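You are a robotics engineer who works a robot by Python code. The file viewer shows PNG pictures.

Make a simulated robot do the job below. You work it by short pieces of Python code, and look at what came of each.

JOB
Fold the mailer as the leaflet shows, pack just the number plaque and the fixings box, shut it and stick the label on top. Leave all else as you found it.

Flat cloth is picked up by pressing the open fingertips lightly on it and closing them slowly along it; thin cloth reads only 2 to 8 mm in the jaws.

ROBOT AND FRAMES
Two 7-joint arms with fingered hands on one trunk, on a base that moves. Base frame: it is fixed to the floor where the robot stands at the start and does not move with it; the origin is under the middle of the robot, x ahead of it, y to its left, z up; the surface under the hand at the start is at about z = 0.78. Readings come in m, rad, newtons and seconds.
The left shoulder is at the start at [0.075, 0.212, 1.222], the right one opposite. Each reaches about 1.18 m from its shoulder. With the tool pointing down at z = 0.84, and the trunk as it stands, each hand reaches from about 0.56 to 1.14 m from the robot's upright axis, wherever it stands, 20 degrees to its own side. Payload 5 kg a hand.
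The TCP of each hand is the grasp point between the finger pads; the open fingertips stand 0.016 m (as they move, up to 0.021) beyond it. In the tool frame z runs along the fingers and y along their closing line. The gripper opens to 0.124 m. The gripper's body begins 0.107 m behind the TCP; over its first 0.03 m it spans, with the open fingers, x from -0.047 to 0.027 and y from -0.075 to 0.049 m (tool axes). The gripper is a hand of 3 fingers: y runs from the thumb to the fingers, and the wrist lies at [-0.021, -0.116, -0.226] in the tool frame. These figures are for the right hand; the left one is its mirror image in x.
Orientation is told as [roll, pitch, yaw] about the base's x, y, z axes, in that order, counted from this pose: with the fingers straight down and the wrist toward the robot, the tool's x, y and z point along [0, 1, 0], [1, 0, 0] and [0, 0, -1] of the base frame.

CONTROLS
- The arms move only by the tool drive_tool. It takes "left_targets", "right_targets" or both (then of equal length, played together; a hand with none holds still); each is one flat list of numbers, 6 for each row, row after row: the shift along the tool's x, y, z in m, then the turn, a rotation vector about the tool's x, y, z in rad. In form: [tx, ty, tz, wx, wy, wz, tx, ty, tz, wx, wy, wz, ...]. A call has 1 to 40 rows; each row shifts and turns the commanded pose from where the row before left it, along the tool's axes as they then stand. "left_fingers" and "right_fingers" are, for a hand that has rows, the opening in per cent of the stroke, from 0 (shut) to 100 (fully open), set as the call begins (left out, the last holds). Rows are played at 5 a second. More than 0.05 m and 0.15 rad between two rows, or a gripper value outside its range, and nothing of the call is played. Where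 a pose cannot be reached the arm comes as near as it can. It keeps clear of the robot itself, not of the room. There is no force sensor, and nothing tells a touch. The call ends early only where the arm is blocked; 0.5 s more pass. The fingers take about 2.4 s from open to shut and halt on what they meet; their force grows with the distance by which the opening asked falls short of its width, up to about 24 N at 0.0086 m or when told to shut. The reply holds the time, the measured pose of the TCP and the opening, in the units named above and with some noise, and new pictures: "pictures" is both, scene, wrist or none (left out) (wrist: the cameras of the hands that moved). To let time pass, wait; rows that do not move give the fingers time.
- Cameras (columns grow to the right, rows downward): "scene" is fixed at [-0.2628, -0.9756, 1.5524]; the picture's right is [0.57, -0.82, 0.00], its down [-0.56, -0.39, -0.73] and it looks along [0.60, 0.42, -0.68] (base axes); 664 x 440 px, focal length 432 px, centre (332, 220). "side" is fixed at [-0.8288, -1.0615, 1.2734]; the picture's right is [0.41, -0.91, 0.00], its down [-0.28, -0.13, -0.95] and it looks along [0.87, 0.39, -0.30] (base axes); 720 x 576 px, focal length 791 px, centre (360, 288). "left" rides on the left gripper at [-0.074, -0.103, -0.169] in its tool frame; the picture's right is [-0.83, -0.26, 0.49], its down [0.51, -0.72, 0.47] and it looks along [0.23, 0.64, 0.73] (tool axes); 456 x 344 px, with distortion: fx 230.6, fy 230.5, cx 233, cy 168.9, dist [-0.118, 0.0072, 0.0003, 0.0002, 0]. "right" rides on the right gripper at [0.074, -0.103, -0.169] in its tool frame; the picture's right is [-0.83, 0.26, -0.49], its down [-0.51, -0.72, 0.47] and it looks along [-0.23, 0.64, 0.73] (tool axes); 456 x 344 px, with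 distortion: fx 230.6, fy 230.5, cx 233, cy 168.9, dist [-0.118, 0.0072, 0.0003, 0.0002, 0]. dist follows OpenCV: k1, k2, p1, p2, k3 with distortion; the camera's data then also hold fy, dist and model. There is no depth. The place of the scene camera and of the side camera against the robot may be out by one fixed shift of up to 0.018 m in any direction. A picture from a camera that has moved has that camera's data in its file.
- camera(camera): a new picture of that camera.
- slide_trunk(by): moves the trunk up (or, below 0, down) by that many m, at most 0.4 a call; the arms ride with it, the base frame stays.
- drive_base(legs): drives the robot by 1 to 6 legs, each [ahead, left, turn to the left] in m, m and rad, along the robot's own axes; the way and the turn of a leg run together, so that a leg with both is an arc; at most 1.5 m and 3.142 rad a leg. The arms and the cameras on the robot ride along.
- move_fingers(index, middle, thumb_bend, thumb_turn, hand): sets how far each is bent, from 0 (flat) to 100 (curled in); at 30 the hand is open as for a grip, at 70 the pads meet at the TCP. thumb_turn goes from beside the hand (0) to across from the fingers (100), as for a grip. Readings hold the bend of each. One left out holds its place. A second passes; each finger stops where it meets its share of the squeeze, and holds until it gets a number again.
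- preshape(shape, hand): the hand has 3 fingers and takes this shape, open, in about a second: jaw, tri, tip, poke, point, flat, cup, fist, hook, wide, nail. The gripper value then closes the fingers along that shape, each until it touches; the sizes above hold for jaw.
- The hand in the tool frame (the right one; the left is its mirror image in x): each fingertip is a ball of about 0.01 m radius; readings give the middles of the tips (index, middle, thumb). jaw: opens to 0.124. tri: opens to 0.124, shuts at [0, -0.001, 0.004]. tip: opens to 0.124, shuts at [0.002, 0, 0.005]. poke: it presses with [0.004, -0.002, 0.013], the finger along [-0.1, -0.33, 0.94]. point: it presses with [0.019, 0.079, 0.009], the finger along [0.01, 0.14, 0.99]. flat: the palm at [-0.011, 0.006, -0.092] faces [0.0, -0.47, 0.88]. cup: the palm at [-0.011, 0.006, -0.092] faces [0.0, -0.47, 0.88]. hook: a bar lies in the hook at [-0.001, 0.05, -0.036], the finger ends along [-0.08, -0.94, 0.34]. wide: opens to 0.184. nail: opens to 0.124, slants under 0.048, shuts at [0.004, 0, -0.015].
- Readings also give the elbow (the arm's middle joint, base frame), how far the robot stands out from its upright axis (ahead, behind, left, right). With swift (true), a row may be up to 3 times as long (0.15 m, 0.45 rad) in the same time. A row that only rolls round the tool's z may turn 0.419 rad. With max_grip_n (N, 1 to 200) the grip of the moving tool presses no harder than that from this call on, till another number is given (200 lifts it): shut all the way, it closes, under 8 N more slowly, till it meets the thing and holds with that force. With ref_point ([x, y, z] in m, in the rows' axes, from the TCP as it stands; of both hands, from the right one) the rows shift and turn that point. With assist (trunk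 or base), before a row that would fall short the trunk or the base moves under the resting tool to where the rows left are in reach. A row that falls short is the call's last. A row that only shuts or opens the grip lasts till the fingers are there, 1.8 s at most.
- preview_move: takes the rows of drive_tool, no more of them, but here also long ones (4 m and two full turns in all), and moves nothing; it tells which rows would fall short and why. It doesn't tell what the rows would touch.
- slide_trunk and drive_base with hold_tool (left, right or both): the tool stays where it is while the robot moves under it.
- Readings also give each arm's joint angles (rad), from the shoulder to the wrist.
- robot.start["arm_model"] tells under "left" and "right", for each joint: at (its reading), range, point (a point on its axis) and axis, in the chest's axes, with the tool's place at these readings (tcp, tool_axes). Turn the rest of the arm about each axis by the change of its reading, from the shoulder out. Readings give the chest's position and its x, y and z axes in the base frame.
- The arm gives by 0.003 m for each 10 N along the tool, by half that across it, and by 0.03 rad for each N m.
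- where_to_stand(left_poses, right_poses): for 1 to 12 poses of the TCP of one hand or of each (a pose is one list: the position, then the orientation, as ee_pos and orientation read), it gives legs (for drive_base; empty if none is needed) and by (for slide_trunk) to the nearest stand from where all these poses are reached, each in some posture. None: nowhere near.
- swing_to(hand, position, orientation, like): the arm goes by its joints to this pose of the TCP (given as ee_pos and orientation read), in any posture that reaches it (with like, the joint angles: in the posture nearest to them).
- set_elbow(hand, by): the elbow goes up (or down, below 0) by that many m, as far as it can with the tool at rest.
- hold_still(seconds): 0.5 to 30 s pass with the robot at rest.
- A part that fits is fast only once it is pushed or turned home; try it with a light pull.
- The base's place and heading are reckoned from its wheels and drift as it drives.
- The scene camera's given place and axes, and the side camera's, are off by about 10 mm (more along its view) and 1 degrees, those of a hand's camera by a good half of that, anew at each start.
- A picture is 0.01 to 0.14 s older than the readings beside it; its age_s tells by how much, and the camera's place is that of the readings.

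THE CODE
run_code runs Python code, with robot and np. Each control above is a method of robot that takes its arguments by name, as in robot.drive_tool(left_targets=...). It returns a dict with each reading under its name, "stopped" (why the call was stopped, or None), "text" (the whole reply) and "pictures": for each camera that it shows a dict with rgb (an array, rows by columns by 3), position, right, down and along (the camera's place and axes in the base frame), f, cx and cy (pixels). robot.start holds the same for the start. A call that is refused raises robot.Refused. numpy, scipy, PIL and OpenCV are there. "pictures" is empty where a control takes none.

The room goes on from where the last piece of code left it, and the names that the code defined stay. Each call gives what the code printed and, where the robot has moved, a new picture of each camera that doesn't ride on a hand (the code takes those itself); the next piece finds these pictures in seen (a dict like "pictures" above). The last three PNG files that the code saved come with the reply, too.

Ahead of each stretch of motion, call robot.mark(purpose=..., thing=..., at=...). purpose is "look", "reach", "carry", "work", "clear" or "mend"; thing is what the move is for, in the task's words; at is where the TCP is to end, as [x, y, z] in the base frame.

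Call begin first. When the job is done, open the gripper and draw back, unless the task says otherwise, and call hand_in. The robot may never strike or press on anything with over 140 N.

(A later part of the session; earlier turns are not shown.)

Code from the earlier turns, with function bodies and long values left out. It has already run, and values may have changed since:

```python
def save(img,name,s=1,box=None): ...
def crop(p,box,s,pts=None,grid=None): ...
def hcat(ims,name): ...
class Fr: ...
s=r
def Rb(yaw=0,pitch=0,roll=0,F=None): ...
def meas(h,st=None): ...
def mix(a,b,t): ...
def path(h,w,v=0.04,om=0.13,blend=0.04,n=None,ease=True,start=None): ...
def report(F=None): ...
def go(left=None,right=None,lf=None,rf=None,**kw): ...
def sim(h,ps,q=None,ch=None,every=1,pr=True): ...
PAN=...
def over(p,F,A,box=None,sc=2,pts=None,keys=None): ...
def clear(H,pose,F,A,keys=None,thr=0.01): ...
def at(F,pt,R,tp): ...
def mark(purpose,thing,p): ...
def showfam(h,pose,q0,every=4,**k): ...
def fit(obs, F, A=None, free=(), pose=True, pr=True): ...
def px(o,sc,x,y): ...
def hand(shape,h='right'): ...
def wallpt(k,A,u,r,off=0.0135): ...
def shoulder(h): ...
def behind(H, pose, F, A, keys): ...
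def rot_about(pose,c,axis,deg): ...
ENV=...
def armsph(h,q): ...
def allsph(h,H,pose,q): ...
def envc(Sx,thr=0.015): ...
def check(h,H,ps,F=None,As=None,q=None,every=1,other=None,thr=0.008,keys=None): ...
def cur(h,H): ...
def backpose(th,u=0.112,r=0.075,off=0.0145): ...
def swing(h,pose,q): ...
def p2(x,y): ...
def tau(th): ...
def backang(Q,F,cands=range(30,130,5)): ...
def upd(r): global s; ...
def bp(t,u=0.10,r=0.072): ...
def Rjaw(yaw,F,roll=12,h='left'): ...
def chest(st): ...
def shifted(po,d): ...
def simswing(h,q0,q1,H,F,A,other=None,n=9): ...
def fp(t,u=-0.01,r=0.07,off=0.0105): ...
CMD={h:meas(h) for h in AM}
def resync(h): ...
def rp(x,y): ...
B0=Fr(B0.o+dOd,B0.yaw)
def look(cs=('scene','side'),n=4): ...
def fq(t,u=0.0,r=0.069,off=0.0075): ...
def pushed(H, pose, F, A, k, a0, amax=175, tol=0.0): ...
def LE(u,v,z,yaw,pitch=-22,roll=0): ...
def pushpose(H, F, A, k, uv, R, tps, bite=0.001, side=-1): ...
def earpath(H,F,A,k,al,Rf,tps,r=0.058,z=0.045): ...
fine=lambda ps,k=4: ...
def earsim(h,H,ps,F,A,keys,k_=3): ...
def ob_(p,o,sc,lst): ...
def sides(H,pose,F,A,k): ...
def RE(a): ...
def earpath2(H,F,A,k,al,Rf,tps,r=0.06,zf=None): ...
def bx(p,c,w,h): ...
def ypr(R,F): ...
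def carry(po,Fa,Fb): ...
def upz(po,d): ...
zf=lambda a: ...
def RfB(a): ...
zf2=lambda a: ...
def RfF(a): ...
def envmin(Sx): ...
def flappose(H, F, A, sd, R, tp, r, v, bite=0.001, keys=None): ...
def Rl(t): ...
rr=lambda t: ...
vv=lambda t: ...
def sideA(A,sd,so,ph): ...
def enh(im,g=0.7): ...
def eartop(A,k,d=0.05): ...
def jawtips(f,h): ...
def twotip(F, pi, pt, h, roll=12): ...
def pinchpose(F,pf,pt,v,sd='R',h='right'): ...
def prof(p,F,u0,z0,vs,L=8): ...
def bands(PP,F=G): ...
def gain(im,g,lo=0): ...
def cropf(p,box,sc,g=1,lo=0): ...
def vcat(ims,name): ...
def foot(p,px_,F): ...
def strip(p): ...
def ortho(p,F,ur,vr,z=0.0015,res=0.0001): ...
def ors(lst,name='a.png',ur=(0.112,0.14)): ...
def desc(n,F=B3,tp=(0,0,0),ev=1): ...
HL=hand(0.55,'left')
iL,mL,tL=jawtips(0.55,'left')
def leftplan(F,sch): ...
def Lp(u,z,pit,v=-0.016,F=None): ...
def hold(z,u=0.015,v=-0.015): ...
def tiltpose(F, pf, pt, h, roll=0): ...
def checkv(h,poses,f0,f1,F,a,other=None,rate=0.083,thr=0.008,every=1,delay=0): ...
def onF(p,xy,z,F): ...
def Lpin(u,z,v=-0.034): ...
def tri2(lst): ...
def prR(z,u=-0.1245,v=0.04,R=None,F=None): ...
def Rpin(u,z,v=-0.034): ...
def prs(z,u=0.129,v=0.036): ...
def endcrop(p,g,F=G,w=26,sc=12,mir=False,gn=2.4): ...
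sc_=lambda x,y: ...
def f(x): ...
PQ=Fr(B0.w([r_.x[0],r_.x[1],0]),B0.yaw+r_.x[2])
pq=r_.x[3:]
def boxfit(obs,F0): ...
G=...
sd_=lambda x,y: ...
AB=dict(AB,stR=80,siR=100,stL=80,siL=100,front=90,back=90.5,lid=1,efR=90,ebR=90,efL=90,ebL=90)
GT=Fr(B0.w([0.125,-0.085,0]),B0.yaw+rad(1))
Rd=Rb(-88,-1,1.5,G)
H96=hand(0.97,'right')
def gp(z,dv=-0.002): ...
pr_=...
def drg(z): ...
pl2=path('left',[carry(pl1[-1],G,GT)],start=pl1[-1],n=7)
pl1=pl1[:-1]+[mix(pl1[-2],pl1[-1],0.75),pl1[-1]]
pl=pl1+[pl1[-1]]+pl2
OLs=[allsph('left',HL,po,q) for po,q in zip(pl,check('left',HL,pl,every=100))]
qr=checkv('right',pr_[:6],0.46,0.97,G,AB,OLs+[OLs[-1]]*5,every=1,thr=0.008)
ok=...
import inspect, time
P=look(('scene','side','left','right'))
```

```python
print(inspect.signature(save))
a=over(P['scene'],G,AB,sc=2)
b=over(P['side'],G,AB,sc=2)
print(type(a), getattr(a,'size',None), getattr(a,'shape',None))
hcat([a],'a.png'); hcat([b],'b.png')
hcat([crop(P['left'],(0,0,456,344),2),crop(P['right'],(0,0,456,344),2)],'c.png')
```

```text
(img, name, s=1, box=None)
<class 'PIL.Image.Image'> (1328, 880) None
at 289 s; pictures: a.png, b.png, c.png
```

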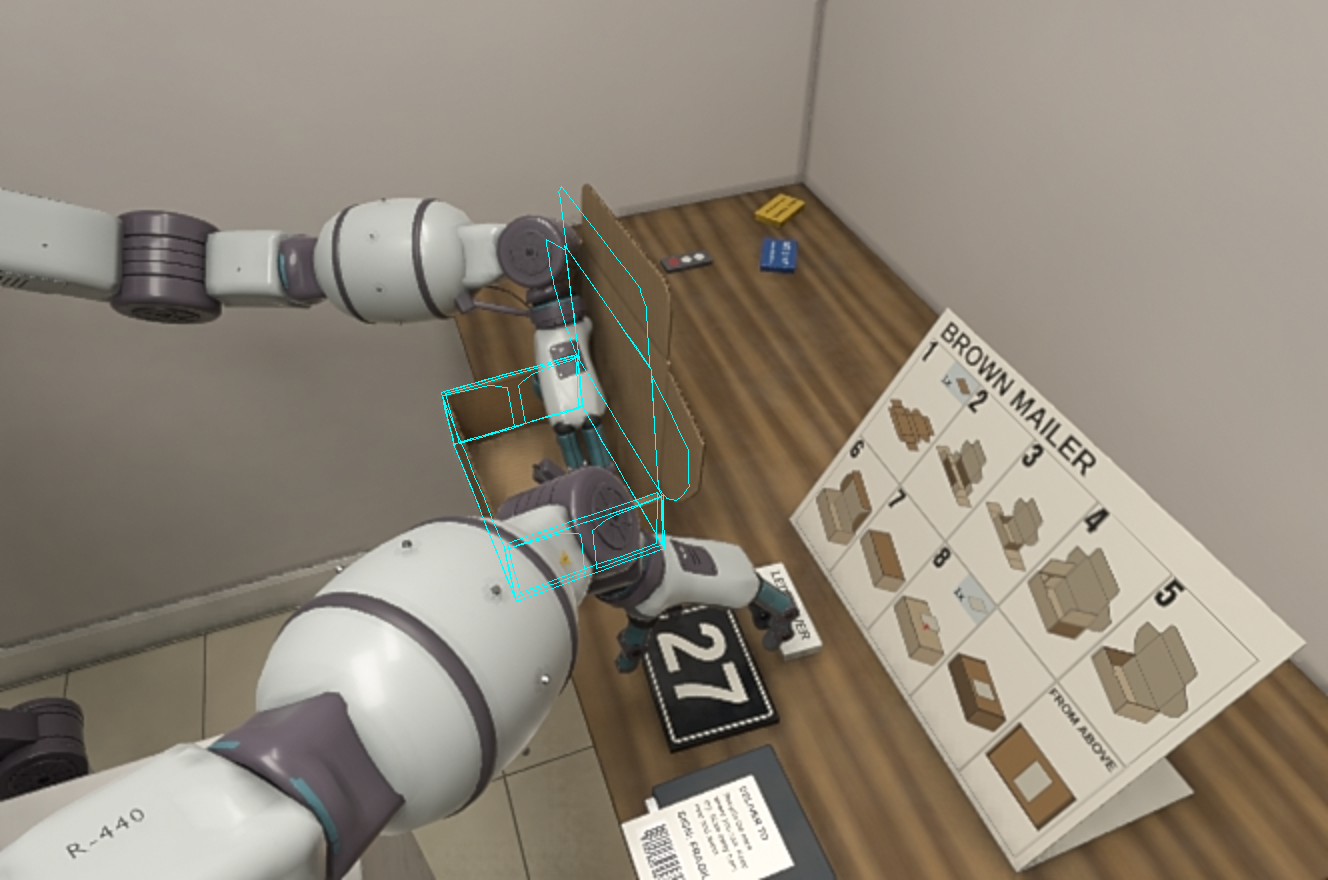

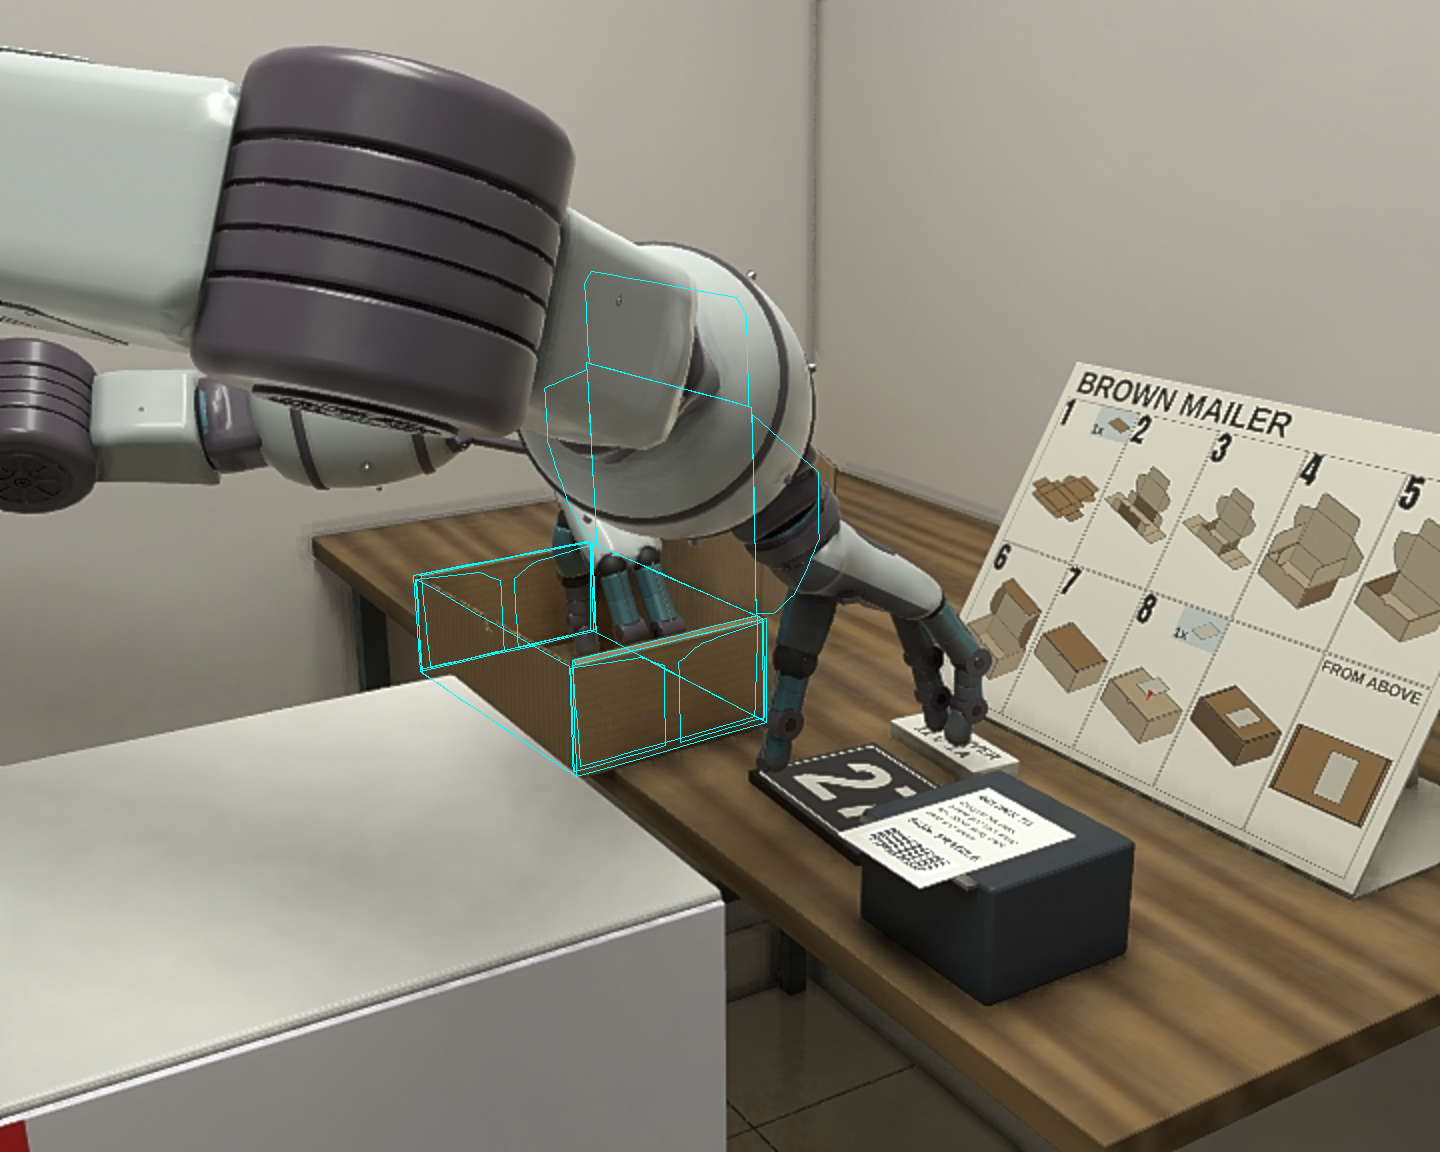

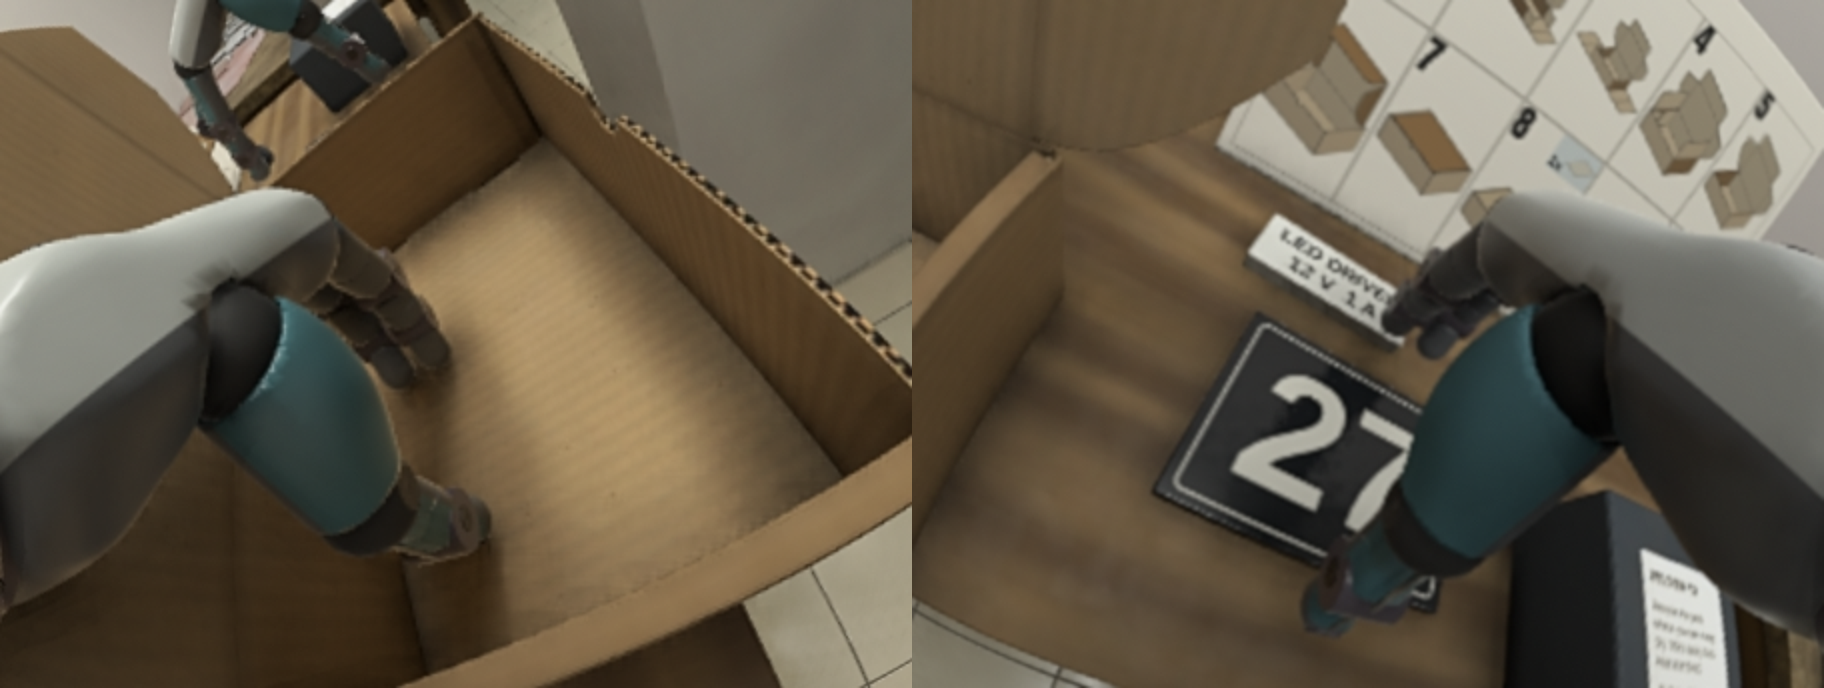

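```python
print(iL,mL,tL)
m0=meas('left'); print(type(m0), m0)
print(ypr(m0[1],G))
for ro in (-20,20):
    R=Rb(-97,-1,ro,G); print(ro, G.d(R[:,2]) if False else None, R[:,2].round(2), (G.l(G.w((0,0,0))+R@np.array([0.021,-0.116,-0.226]))).round(3))
print(GT.o, B0.l(GT.o), B0.l(G.o))
print(s.keys())
print({k:s[k] for k in s if 'stand' in k or 'out' in k or 'base' in k or 'chest' in k or 'trunk' in k})
print(ENV)
```

```text
[-0.00855  0.04355  0.00445] [0.016  0.0441 0.005 ] [-0.      -0.04455  0.0029 ]
<class 'tuple'> (array([ 0.2605, -0.4427,  0.7987]), array([[ 0.85689946, -0.51426027,  0.03549199],
       [-0.51442678, -0.8575199 , -0.00496965],
       [ 0.03299078, -0.01399954, -0.9993576 ]]))
[-91.1  -0.8   1.9]
-20 None [-0.26  0.22 -0.94] [-0.1    0.11   0.207]
20 None [ 0.28 -0.19 -0.94] [-0.118 -0.043  0.222]
[ 0.27064566 -0.46359328  0.78      ] [ 0.125 -0.085  0.   ] [ 0.13875702 -0.14322028  0.        ]
dict_keys(['stopped', 'text', 'clock', 'left_ee_pos', 'left_orientation', 'left_gripper_width', 'left_shape', 'left_bend', 'left_fingertips', 'left_joint angles', 'left_elbow', 'right_ee_pos', 'right_orientation', 'right_gripper_width', 'right_shape', 'right_bend', 'right_fingertips', 'right_joint angles', 'right_elbow', "left joints allow a turn about the tool's z of", "right joints allow a turn about the tool's z of", 'trunk travel left (down, up)', 'robot x, y, heading', 'stands out', 'chest position', 'chest axes', 'pictures'])
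{"left joints allow a turn about the tool's z of": [1.047, -3.316], "right joints allow a turn about the tool's z of": [2.443, -0.524], 'trunk travel left (down, up)': [-0.468, 0.096], 'stands out': [0.902, 0.26, 0.385, 0.675], 'chest position': [-0.4102, -0.0682, 1.2852], 'chest axes': [[0.8177, -0.4105, -0.4036], [0.4487, 0.8937, 0.0001], [0.3607, -0.1812, 0.9149]]}
{'table': ([-0.47, -0.189, -0.03], [0.79, 0.5, 0.0]), 'led': ([0.33, 0.015, 0], [0.44, 0.065, 0.022]), 'plaque': ([0.35, -0.123, 0], [0.505, -0.008, 0.013]), 'disp': ([0.553, -0.19, 0], [0.672, -0.045, 0.073]), 'cab': ([0.44, -1.0, -0.78], [0.75, -0.377, 0.172]), 'wallL': ([-0.6, -2, -1], [-0.475, 1, 2]), 'wallB': ([-1, 0.5, -1], [2, 0.6, 2]), 'remote': ([-0.295, 0.15, 0], [-0.26, 0.235, 0.012]), 'blue': ([-0.29, 0.29, 0], [-0.19, 0.385, 0.018])}
at 289 s; pictures: none, as the robot has not moved
```

```python
def Fmix(Fa,Fb,t):
    oa=B0.l(Fa.o); ob=B0.l(Fb.o)
    return oa+(ob-oa)*t
print(vars(G).keys())
mt=(mL+tL)/2
def pushR(F,ro=20):
    best=None
    for y in np.arange(-110,-85,0.5):
        for p in np.arange(-8,8,0.5):
            R=Rb(y,p,ro,F)
            d=F.l(F.o+R@(mL-tL))
            e=abs(d[1])+abs(d[2])
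            if best is None or e<best[0]: best=(e,y,p)
    return best
bb=pushR(G); print(bb)
_,yy,pp=bb
GT=Fr(B0.w((0.125,-0.078,0)), G.yaw-np.radians(3.2)) if False else GT
print(vars(G), vars(GT), vars(B0))
```

```text
dict_keys(['o', 'yaw', 'v', 'u', 'M'])
(np.float64(0.00047945494882632023), np.float64(-100.0), np.float64(-2.5))
{'o': array([ 0.21469539, -0.44241725,  0.78      ]), 'yaw': np.float64(-0.5211779147758389), 'v': array([ 0.8672333 , -0.49790201,  0.        ]), 'u': array([-0.49790201, -0.8672333 ,  0.        ]), 'M': array([[-0.49790201,  0.8672333 ,  0.        ],
       [-0.8672333 , -0.49790201,  0.        ],
       [ 0.        ,  0.        ,  1.        ]])} {'o': array([ 0.27064566, -0.46359328,  0.78      ]), 'yaw': np.float64(-0.576400989253754), 'v': array([ 0.83842957, -0.54500996,  0.        ]), 'u': array([-0.54500996, -0.83842957,  0.        ]), 'M': array([[-0.54500996,  0.83842957,  0.        ],
       [-0.83842957, -0.54500996,  0.        ],
       [ 0.        ,  0.        ,  1.        ]])} {'o': array([ 0.41103777, -0.40755708,  0.78      ]), 'yaw': np.float64(-0.5938542817736974), 'v': array([ 0.82879014, -0.55955956,  0.        ]), 'u': array([-0.55955956, -0.82879014,  0.        ]), 'M': array([[-0.55955956,  0.82879014,  0.        ],
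       [-0.82879014, -0.55955956,  0.        ],
       [ 0.        ,  0.        ,  1.        ]])}
at 289 s; pictures: none, as the robot has not moved
```

```python
GT=Fr(B0.w((0.130,-0.075,0)), B0.yaw+np.radians(1))
def psh(F,v,z=0.022): return at(F,(0,v,z),Rb(yy,pp,20,F),mt)
c0=CMD['left']
w1=at(G,(-0.018,0.044,0.022),Rb(-93,-1.5,7,G),mt)
wps=[w1,psh(G,0.068),psh(G,0.0765),psh(GT,0.0765)]
pa=path('left',wps[:3],v=0.012,om=0.08,blend=0.01)
pb=path('left',[wps[3]],v=0.010,om=0.05,start=wps[2])
print(len(pa),len(pb))
check('left',HL,pa,G,AB,thr=0.012)
q1=sim('left',pa+pb,every=3)
```

```text
7 9
0  m0.63 q [ 1.3  0.2 -0.8  1.1  1.2 -1.4 -1.1] el [-0.16 -0.51  0.22] {'table': (4, 19), 'base': (1, 19, 'in'), 'lid': (-26, 46, 'in'), 'tuck': (-24, 46, 'in'), 'lfL': (-27, 46, 'in')}
1  m0.64 q [ 1.3  0.2 -0.8  1.2  1.2 -1.3 -1.2] el [-0.17 -0.52  0.21] {'table': (7, 19), 'base': (4, 19, 'in'), 'lid': (-15, 46, 'in'), 'tuck': (-14, 46, 'in'), 'lfL': (-15, 46, 'in')}
2  m0.65 q [ 1.3  0.2 -0.8  1.2  1.2 -1.3 -1.2] el [-0.17 -0.52  0.21] {'table': (7, 19), 'base': (4, 19, 'in'), 'lid': (-9, 46, 'in'), 'tuck': (-9, 46, 'in'), 'lfL': (-9, 46, 'in')}
3  m0.65 q [ 1.3  0.2 -0.8  1.2  1.2 -1.3 -1.2] el [-0.17 -0.52  0.21] {'table': (6, 19), 'base': (3, 19, 'in'), 'lid': (-6, 46, 'in'), 'tuck': (-5, 46, 'in'), 'lfL': (-6, 46, 'in')}
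4  m0.65 q [ 1.3  0.2 -0.8  1.2  1.2 -1.2 -1.3] el [-0.17 -0.52  0.21] {'table': (5, 19), 'base': (2, 19, 'in'), 'lid': (-3, 46, 'in'), 'tuck': (-2, 46, 'in'), 'lfL': (-2, 46, 'in')}
5  m0.64 q [ 1.3  0.2 -0.8  1.2  1.2 -1.2 -1.3] el [-0.17 -0.52  0.21] {'table': (4, 19), 'base': (1, 19, 'in'), 'back': (5, 29, 'in'), 'lid': (-4, 46, 'in'), 'tuck': (-4, 46, 'in'), 'lfL': (-4, 46, 'in')}
6  m0.64 q [ 1.3  0.2 -0.8  1.2  1.2 -1.2 -1.4] el [-0.17 -0.52  0.21] {'table': (4, 19), 'base': (1, 19, 'in'), 'back': (1, 29, 'in'), 'lid': (-9, 46, 'in'), 'tuck': (-8, 46, 'in'), 'lfL': (-8, 46, 'in')}
0 e0.000 q [ 1.3   0.23 -0.8   1.13  1.25 -1.36 -1.13] marg 0.63 el [-0.16 -0.51  0.22] wr [ 0.   -0.1   0.25]
3 e0.000 q [ 1.27  0.25 -0.81  1.22  1.2  -1.27 -1.25] marg 0.65 el [-0.17 -0.52  0.21] wr [ 0.02 -0.12  0.25]
6 e0.000 q [ 1.27  0.24 -0.82  1.2   1.19 -1.21 -1.35] marg 0.64 el [-0.17 -0.52  0.21] wr [ 0.02 -0.12  0.25]
9 e0.000 q [ 1.32  0.2  -0.81  1.09  1.22 -1.22 -1.43] marg 0.60 el [-0.15 -0.5   0.22] wr [ 0.02 -0.1   0.25]
12 e0.000 q [ 1.37  0.15 -0.81  0.95  1.25 -1.22 -1.52] marg 0.55 el [-0.13 -0.49  0.24] wr [ 0.02 -0.07  0.25]
15 e0.000 q [ 1.41  0.11 -0.8   0.83  1.27 -1.22 -1.6 ] marg 0.51 el [-0.11 -0.47  0.26] wr [ 0.01 -0.05  0.25]
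at 289 s; pictures: none, as the robot has not moved
```

```python
RO=32
_,yy,pp=pushR(G,RO); print(yy,pp)
def psh(F,v,z=0.024): return at(F,(0,v,z),Rb(yy,pp,RO,F),mt)
w1=at(G,(-0.018,0.044,0.023),Rb(-92,-2,10,G),mt)
w2=at(G,(-0.006,0.056,0.024),Rb(-97,pp,26,G),mt)
wps=[w1,w2,psh(G,0.0765),psh(GT,0.0765)]
pa=path('left',wps[:3],v=0.012,om=0.09,blend=0.01)
pb=path('left',[wps[3]],v=0.010,om=0.05,start=wps[2])
print(len(pa),len(pb))
check('left',HL,pa,G,AB,thr=0.012)
q1=sim('left',pa+pb,every=3)
```

```text
-99.5 -4.5
8 9
0  m0.63 q [ 1.3  0.2 -0.8  1.1  1.2 -1.3 -1.1] el [-0.17 -0.51  0.22] {'table': (3, 19), 'base': (0, 19, 'in'), 'lid': (-23, 46, 'in'), 'tuck': (-21, 46, 'in'), 'lfL': (-24, 46, 'in')}
1  m0.66 q [ 1.3  0.3 -0.8  1.2  1.2 -1.3 -1.1] el [-0.18 -0.53  0.21] {'table': (6, 19), 'base': (3, 19, 'in'), 'lid': (-4, 46, 'in'), 'tuck': (-3, 46, 'in'), 'lfL': (-4, 46, 'in')}
2  m0.68 q [ 1.2  0.3 -0.8  1.3  1.2 -1.3 -1.1] el [-0.18 -0.53  0.2 ] {'table': (7, 19), 'base': (4, 19, 'in'), 'lid': (11, 46, 'in'), 'tuck': (11, 46, 'in'), 'lfL': (11, 46, 'in')}
3  m0.69 q [ 1.2  0.3 -0.8  1.3  1.1 -1.2 -1.2] el [-0.19 -0.54  0.2 ] {'table': (5, 19), 'base': (2, 19, 'in')}
4  m0.70 q [ 1.2  0.3 -0.8  1.4  1.1 -1.2 -1.2] el [-0.19 -0.55  0.19] {'table': (4, 19), 'base': (1, 19, 'in')}
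5  m0.70 q [ 1.2  0.3 -0.8  1.4  1.1 -1.1 -1.3] el [-0.19 -0.55  0.19] {'table': (2, 19), 'base': (-1, 19, 'in')}
6  m0.70 q [ 1.2  0.3 -0.8  1.4  1.1 -1.1 -1.3] el [-0.19 -0.55  0.19] {'table': (2, 19), 'base': (-1, 19, 'in'), 'back': (5, 9, 'in')}
7  m0.70 q [ 1.2  0.3 -0.8  1.4  1.1 -1.1 -1.4] el [-0.19 -0.55  0.19] {'table': (1, 19), 'base': (-2, 19, 'in'), 'back': (1, 29, 'in')}
0 e0.000 q [ 1.29  0.23 -0.8   1.15  1.24 -1.35 -1.12] marg 0.63 el [-0.17 -0.51  0.22] wr [ 0.   -0.11  0.25]
3 e0.000 q [ 1.23  0.29 -0.83  1.33  1.13 -1.21 -1.18] marg 0.69 el [-0.19 -0.54  0.2 ] wr [ 0.02 -0.15  0.25]
6 e0.000 q [ 1.2   0.3  -0.84  1.36  1.08 -1.07 -1.34] marg 0.70 el [-0.19 -0.55  0.19] wr [ 0.02 -0.17  0.24]
9 e0.000 q [ 1.22  0.28 -0.84  1.3   1.11 -1.05 -1.41] marg 0.68 el [-0.18 -0.54  0.19] wr [ 0.02 -0.15  0.23]
12 e0.000 q [ 1.27  0.24 -0.83  1.19  1.15 -1.05 -1.5 ] marg 0.64 el [-0.17 -0.52  0.2 ] wr [ 0.02 -0.12  0.23]
15 e0.000 q [ 1.31  0.2  -0.82  1.08  1.2  -1.06 -1.59] marg 0.60 el [-0.15 -0.51  0.22] wr [ 0.01 -0.1   0.23]
16 e0.000 q [ 1.32  0.19 -0.82  1.06  1.2  -1.06 -1.61] marg 0.60 el [-0.15 -0.5   0.22] wr [ 0.01 -0.09  0.23]
at 289 s; pictures: none, as the robot has not moved
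```

```python
RO=29
_,yy,pp=pushR(G,RO); print(yy,pp)
def psh(F,v,z=0.030): return at(F,(0,v,z),Rb(yy,pp,RO,F),mt)
w1=at(G,(-0.018,0.044,0.025),Rb(-92,-2,10,G),mt)
w2=at(G,(-0.006,0.056,0.030),Rb(-97,pp,24,G),mt)
wps=[w1,w2,psh(G,0.0765),psh(GT,0.0765)]
pa=path('left',wps[:3],v=0.012,om=0.09,blend=0.01)
pb=path('left',[wps[3]],v=0.010,om=0.05,start=wps[2])
check('left',HL,pa,G,AB,thr=0.008,every=2)
mark('mend','mailer',wps[3][0])
r=go(left=pa+pb)
report(GT)
P=look(('scene','side','left','right'))
hcat([over(P['scene'],GT,AB,box=(150,60,450,340),sc=3),over(P['side'],GT,AB,box=(160,130,460,410),sc=3)],'a.png')
hcat([over(P['left'],GT,AB,sc=2),over(P['right'],GT,AB,sc=2)],'c.png')
```

```text
-99.5 -4.0
0  m0.63 q [ 1.3  0.2 -0.8  1.1  1.2 -1.4 -1.1] el [-0.17 -0.51  0.22] {'table': (4, 19), 'base': (1, 19, 'in'), 'lid': (-24, 46, 'in'), 'tuck': (-22, 46, 'in'), 'lfL': (-25, 46, 'in')}
2  m0.67 q [ 1.3  0.3 -0.8  1.3  1.2 -1.3 -1.1] el [-0.18 -0.53  0.2 ] {'table': (10, 19), 'base': (7, 19, 'in'), 'lid': (8, 46, 'in'), 'tuck': (8, 46, 'in')}
4  m0.69 q [ 1.2  0.3 -0.8  1.4  1.1 -1.2 -1.2] el [-0.19 -0.54  0.19] {'table': (10, 19), 'base': (7, 19, 'in')}
6  m0.69 q [ 1.2  0.3 -0.8  1.3  1.1 -1.1 -1.3] el [-0.19 -0.54  0.19] {'table': (9, 19), 'base': (6, 19, 'in'), 'back': (5, 9, 'in')}
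7  m0.69 q [ 1.2  0.3 -0.8  1.3  1.1 -1.1 -1.4] el [-0.19 -0.54  0.19] {'table': (9, 19), 'base': (6, 19, 'in'), 'back': (1, 29, 'in')}
left tcp [-0.0006  0.0666  0.032 ] err [ 0.7 -1.1  2.4] rot [ 0.    -0.004  0.001] w 0.0684 elbow [-0.14 -0.5   0.23] q [1.337, 0.176, -0.803, 1.028, 1.211, -1.112, -1.587]
   tips [[0.0408, 0.0543, 0.0202], [0.0448, 0.0754, 0.0331], [-0.0447, 0.0766, 0.0308]] [48.0, 48.0, 48.0, 100.0]
right tcp [0.2983 0.0014 0.0549] err [ 1.7 -1.6  0.9] rot [-0.002  0.     0.001] w 0.1147 elbow [ 0.72 -0.49  0.43] q [1.812, 0.977, -1.784, 1.642, 0.806, -0.892, 1.213]
   tips [[0.2952, 0.0706, 0.0497], [0.3184, 0.0688, 0.0492], [0.2934, -0.0697, 0.0519]] [32.0, 31.0, 34.0, 98.0]
at 293 s; pictures: scene, side, a.png, c.png
```

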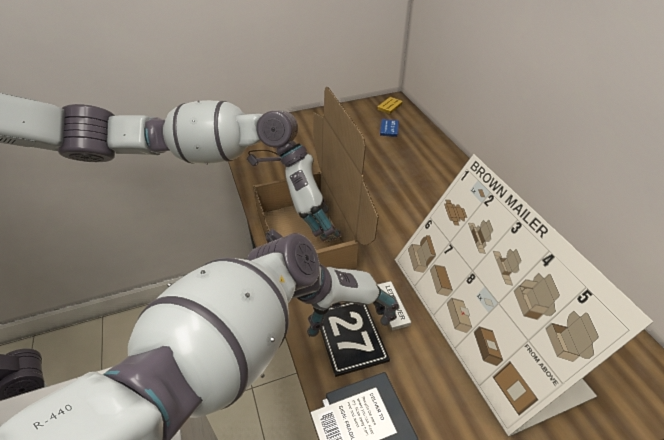

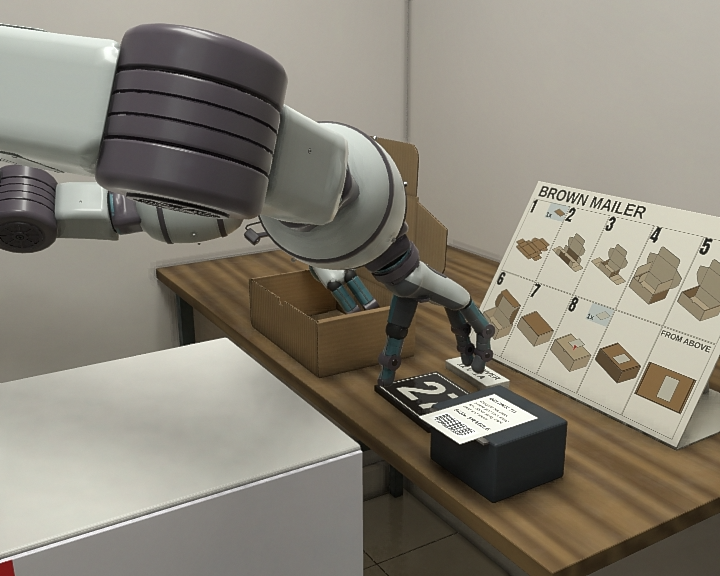

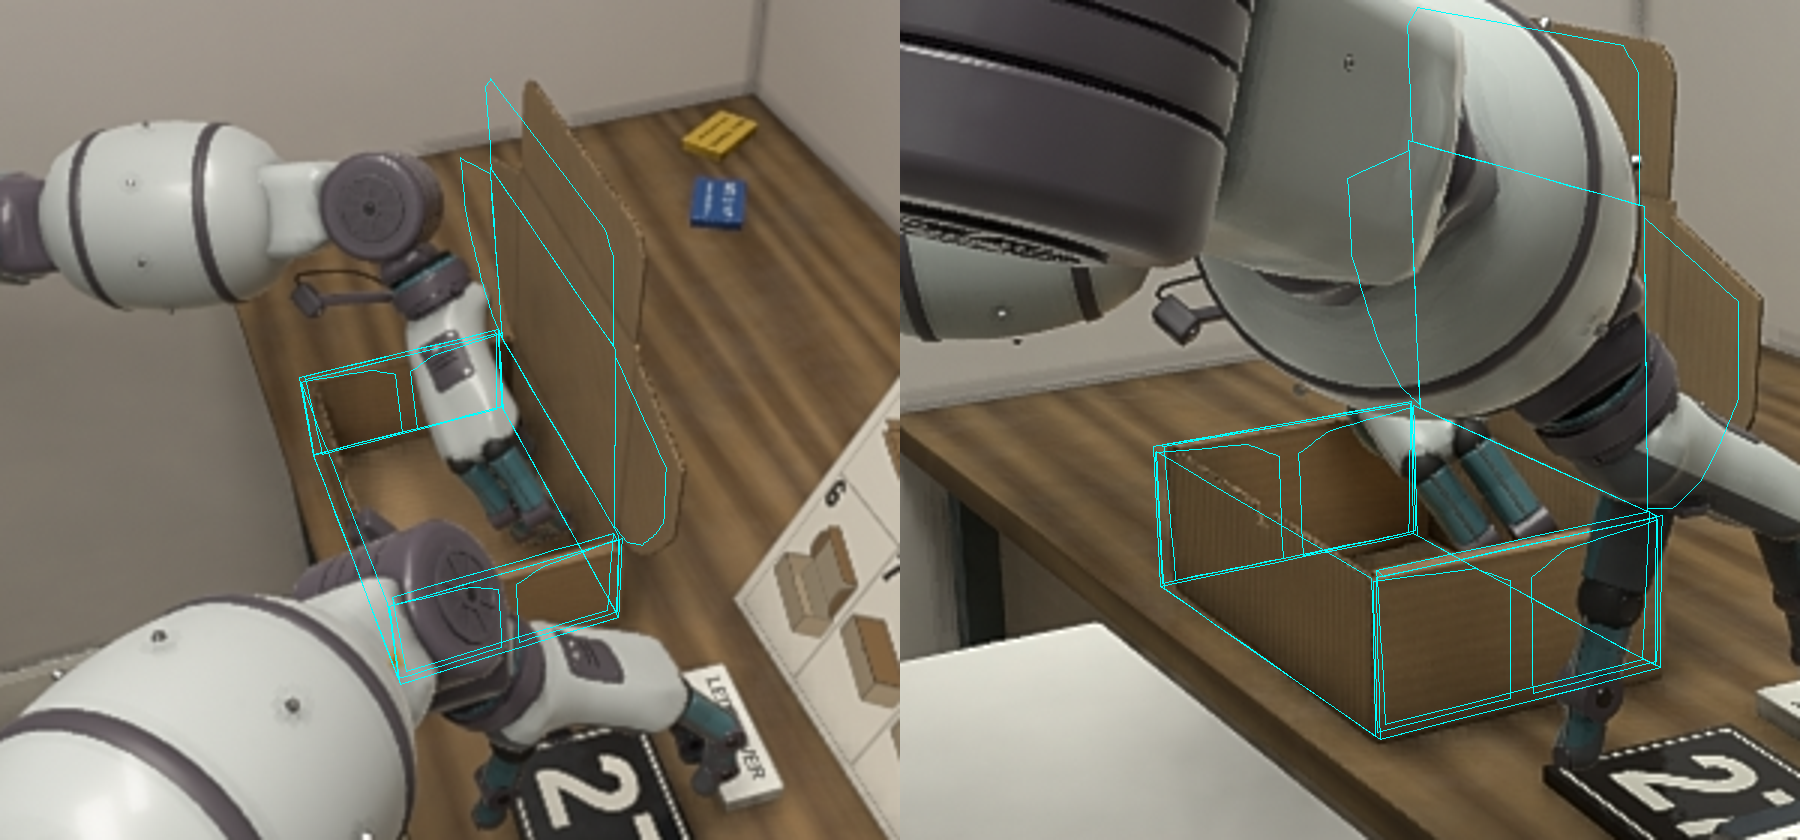

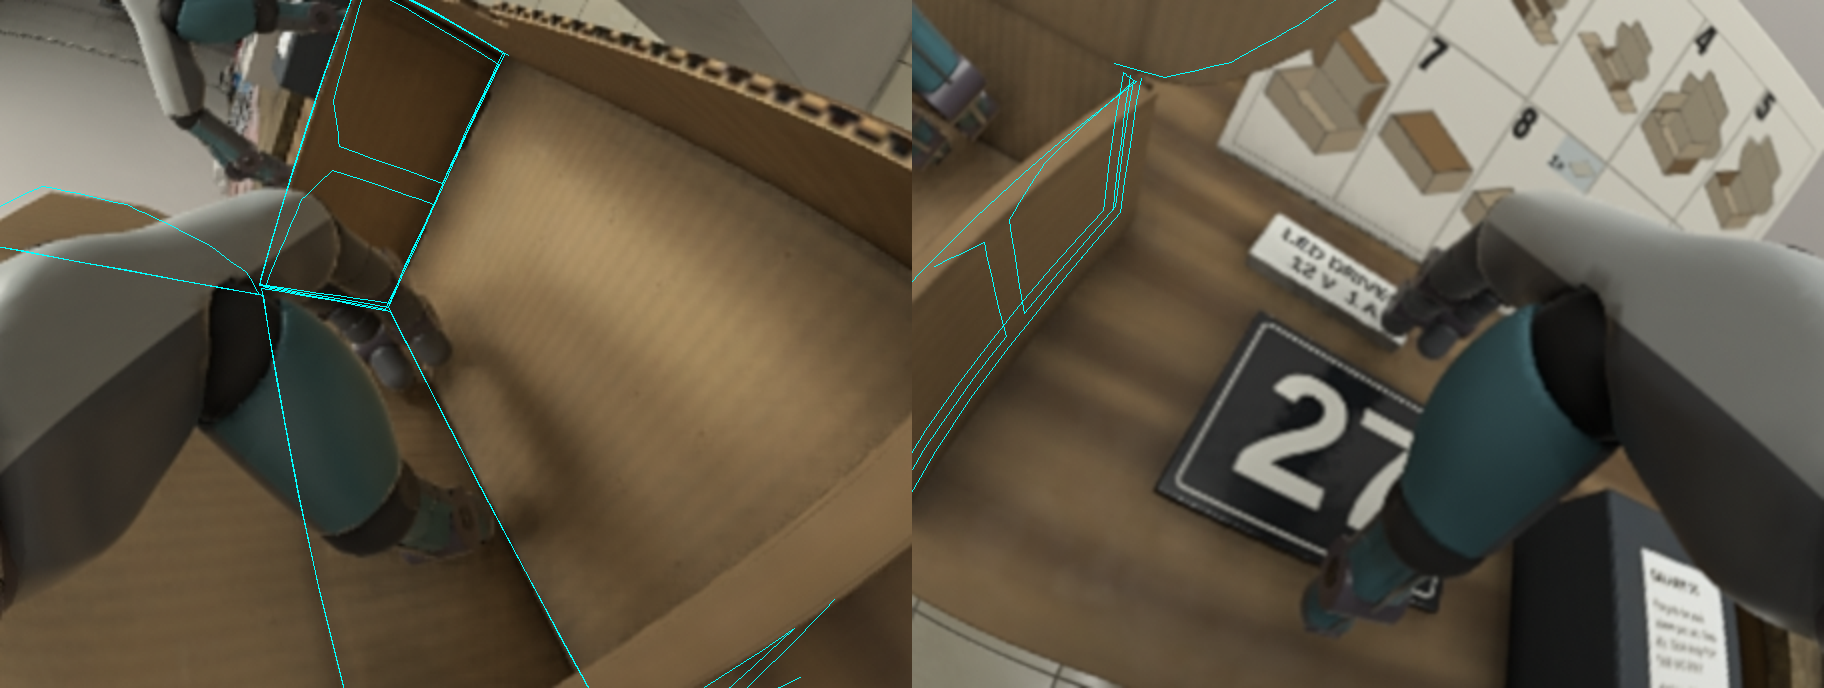

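```python
P=look(('scene','side'),8)
A2=dict(AB); A2['lid']=-7.5
i1=over(P['scene'],GT,A2,box=(230,70,410,290),sc=4,keys=['lid','tuck','lfL','lfR','back'])
i2=cropf(P['scene'],(365,85,415,145),14)
hcat([i1,i2],'a.png')
o=ortho(P['scene'],B0,(-0.47,-0.15),(0.25,0.50),z=0.018,res=0.0004)
print(type(o))
hcat([o],'b.png')
```

```text
<class 'numpy.ndarray'>
Traceback (most recent call last):
  File "code210", line 8, in <module>
    hcat([o],'b.png')
    ~~~~^^^^^^^^^^^^^
  File "code4", line 21, in hcat
    W=sum(i.width for i in ims);H=max(i.height for i in ims)
  File "code4", line 21, in <genexpr>
    W=sum(i.width for i in ims);H=max(i.height for i in ims)
          ^^^^^^^
AttributeError: 'numpy.ndarray' object has no attribute 'width'
at 293 s; pictures: a.png
```

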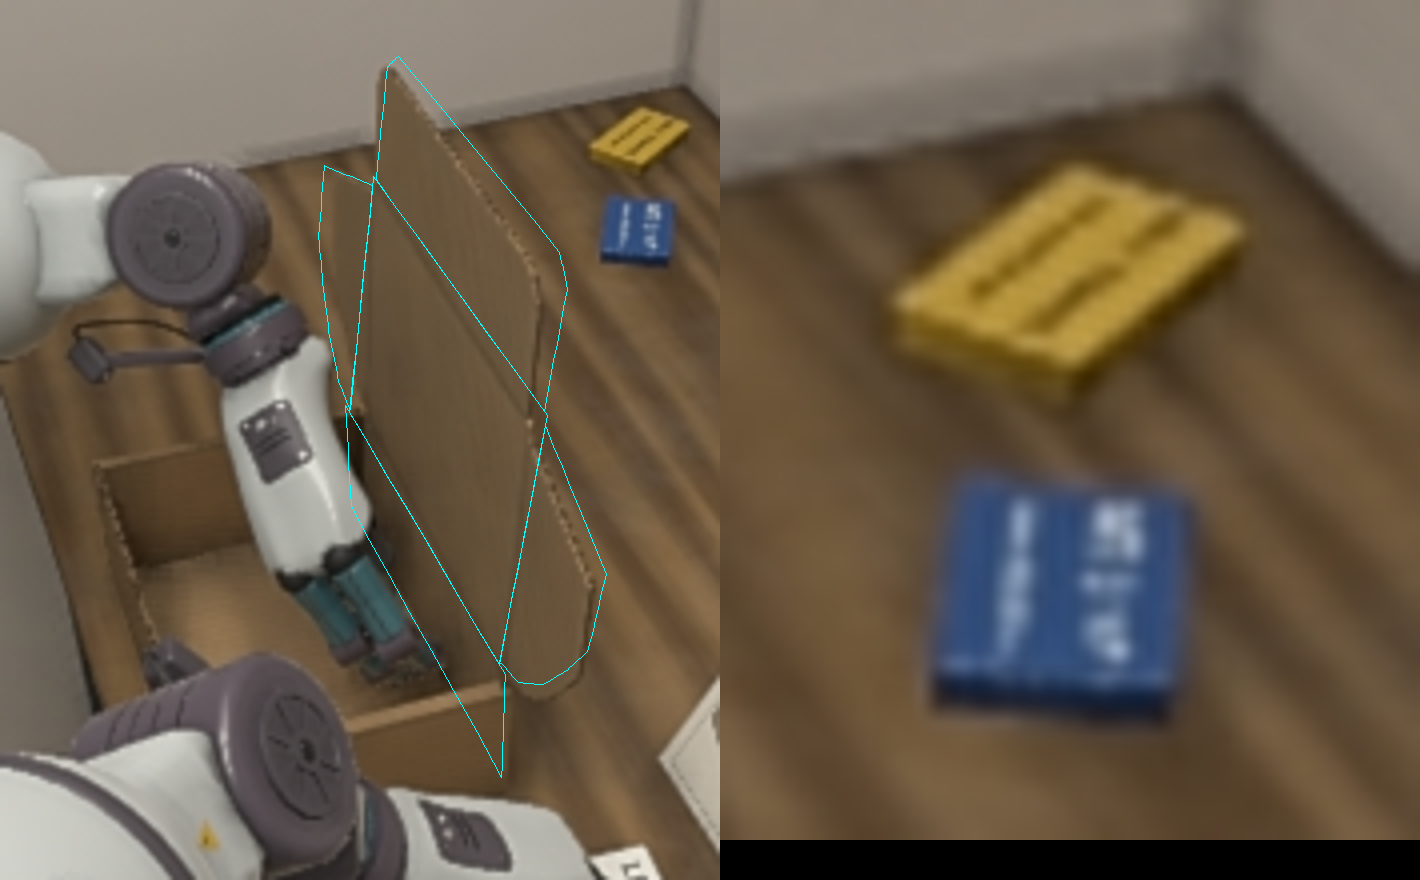

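```python
from PIL import Image
cs=[(1078,163),(1245,225),(1068,368),(893,297)]
for z in (0.014,0.018):
    Q=np.array([onF(P['scene'],(365+(x-720)/14-0.5,85+y/14-0.5),z,B0) for x,y in cs]); print(Q.round(4), Q.mean(0).round(4))
    print([round(float(np.linalg.norm(Q[i]-Q[(i+1)%4])),4) for i in range(4)], [round(float(np.degrees(np.arctan2(*(Q[(i+1)%4]-Q[i])[[1,0]]))),1) for i in range(4)])
print(onF(P['scene'],(365+(1068-720)/14-0.5,85+402/14-0.5),0,B0))
i1=over(P['side'],GT,A2,box=(235,250,435,390),sc=7,keys=['soL','soR','back'])
i0=cropf(P['side'],(235,250,435,390),7,1.5)
vcat([i0,i1],'a.png')
```

```text
[[-0.4236  0.431   0.014 ]
 [-0.379   0.4564  0.014 ]
 [-0.3306  0.3836  0.014 ]
 [-0.3778  0.3578  0.014 ]] [-0.3778  0.4072  0.014 ]
[0.0513, 0.0874, 0.0538, 0.0863] [29.7, -56.4, -151.3, 122.0]
[[-0.4169  0.4274  0.018 ]
 [-0.3725  0.4527  0.018 ]
 [-0.3244  0.3802  0.018 ]
 [-0.3713  0.3546  0.018 ]] [-0.3713  0.4037  0.018 ]
[0.0511, 0.087, 0.0534, 0.0859] [29.7, -56.4, -151.4, 122.1]
[-0.3375  0.3881  0.    ]
at 293 s; pictures: a.png
```

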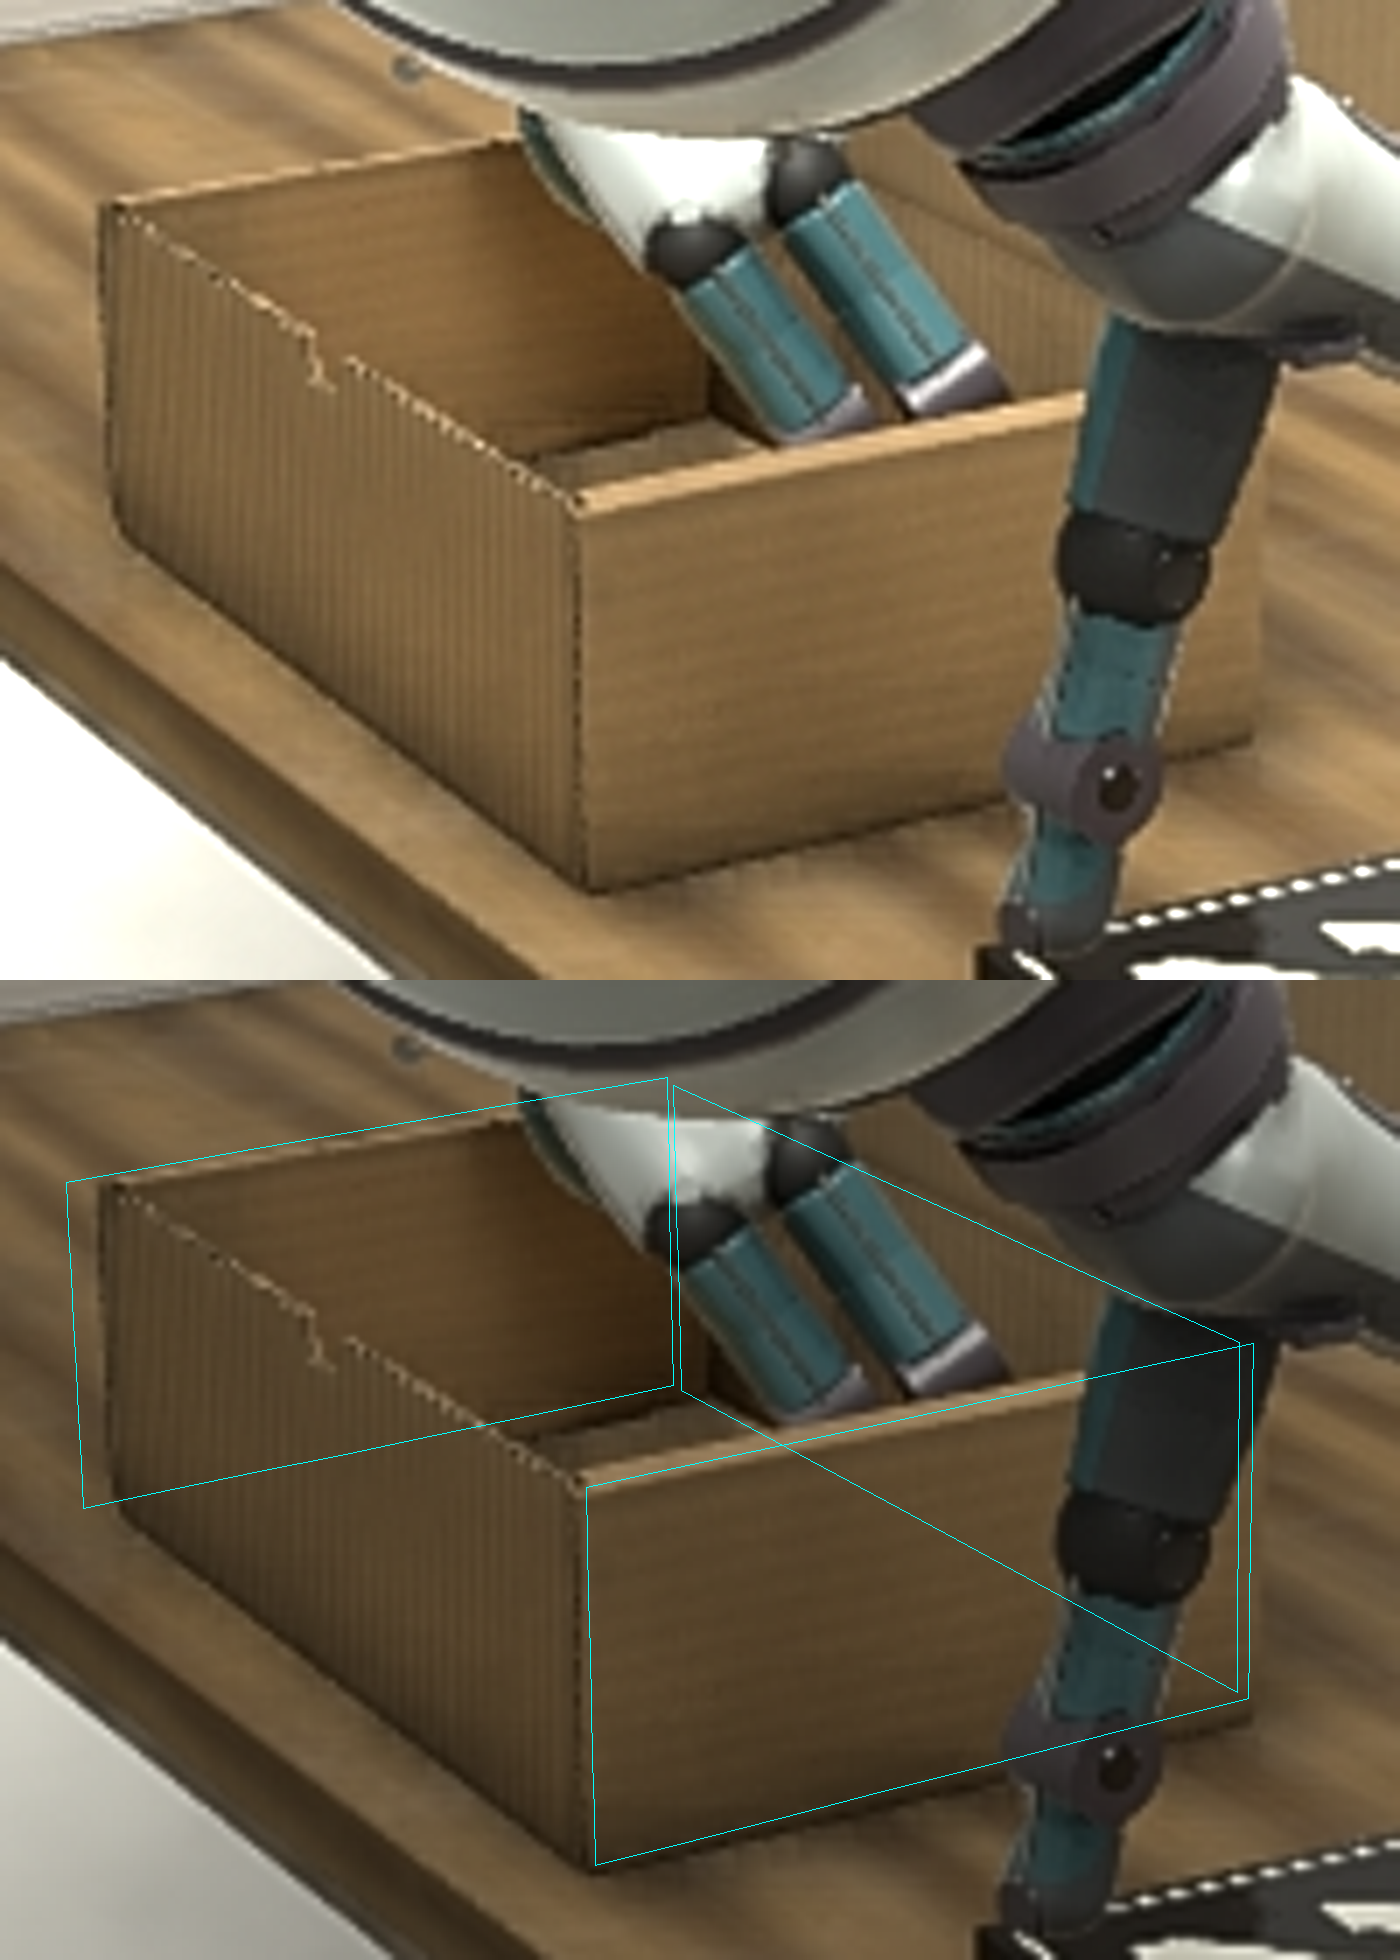

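```python
def sd(x,y): return (235+x/7-0.5,250+y/7-0.5)
def sn(x,y): return (230+x/4-0.5,70+y/4-0.5)
obs=[(P['side'],(-1,-1,1),sd(100,203)),(P['side'],(-1,-1,0),sd(116,528)),(P['side'],(1,-1,1),sd(582,512)),(P['side'],(1,-1,0),sd(590,893)),(P['side'],(1,1,0),sd(1253,740)),
     (P['scene'],(-1,-1,1),sn(95,463)),(P['scene'],(-1,1,1),sn(360,408)),(P['scene'],(1,1,1),sn(503,695)),(P['scene'],(1,1,0),sn(503,775))]
res=boxfit(obs,GT); print(res)
```

```text
[[-0.5, 0.4], [-0.3, 0.5], [-0.9, 0.8], [-0.6, 0.4], [0.6, -0.4], [-0.1, -0.5], [0.6, -1.1], [2.5, -2.1], [1.3, 4.0]] [ 0.1291 -0.0705  0.    ] -1.18
<Fr object at 0x7f8bcda6f1c0>
at 293 s; pictures: none, as the robot has not moved
```

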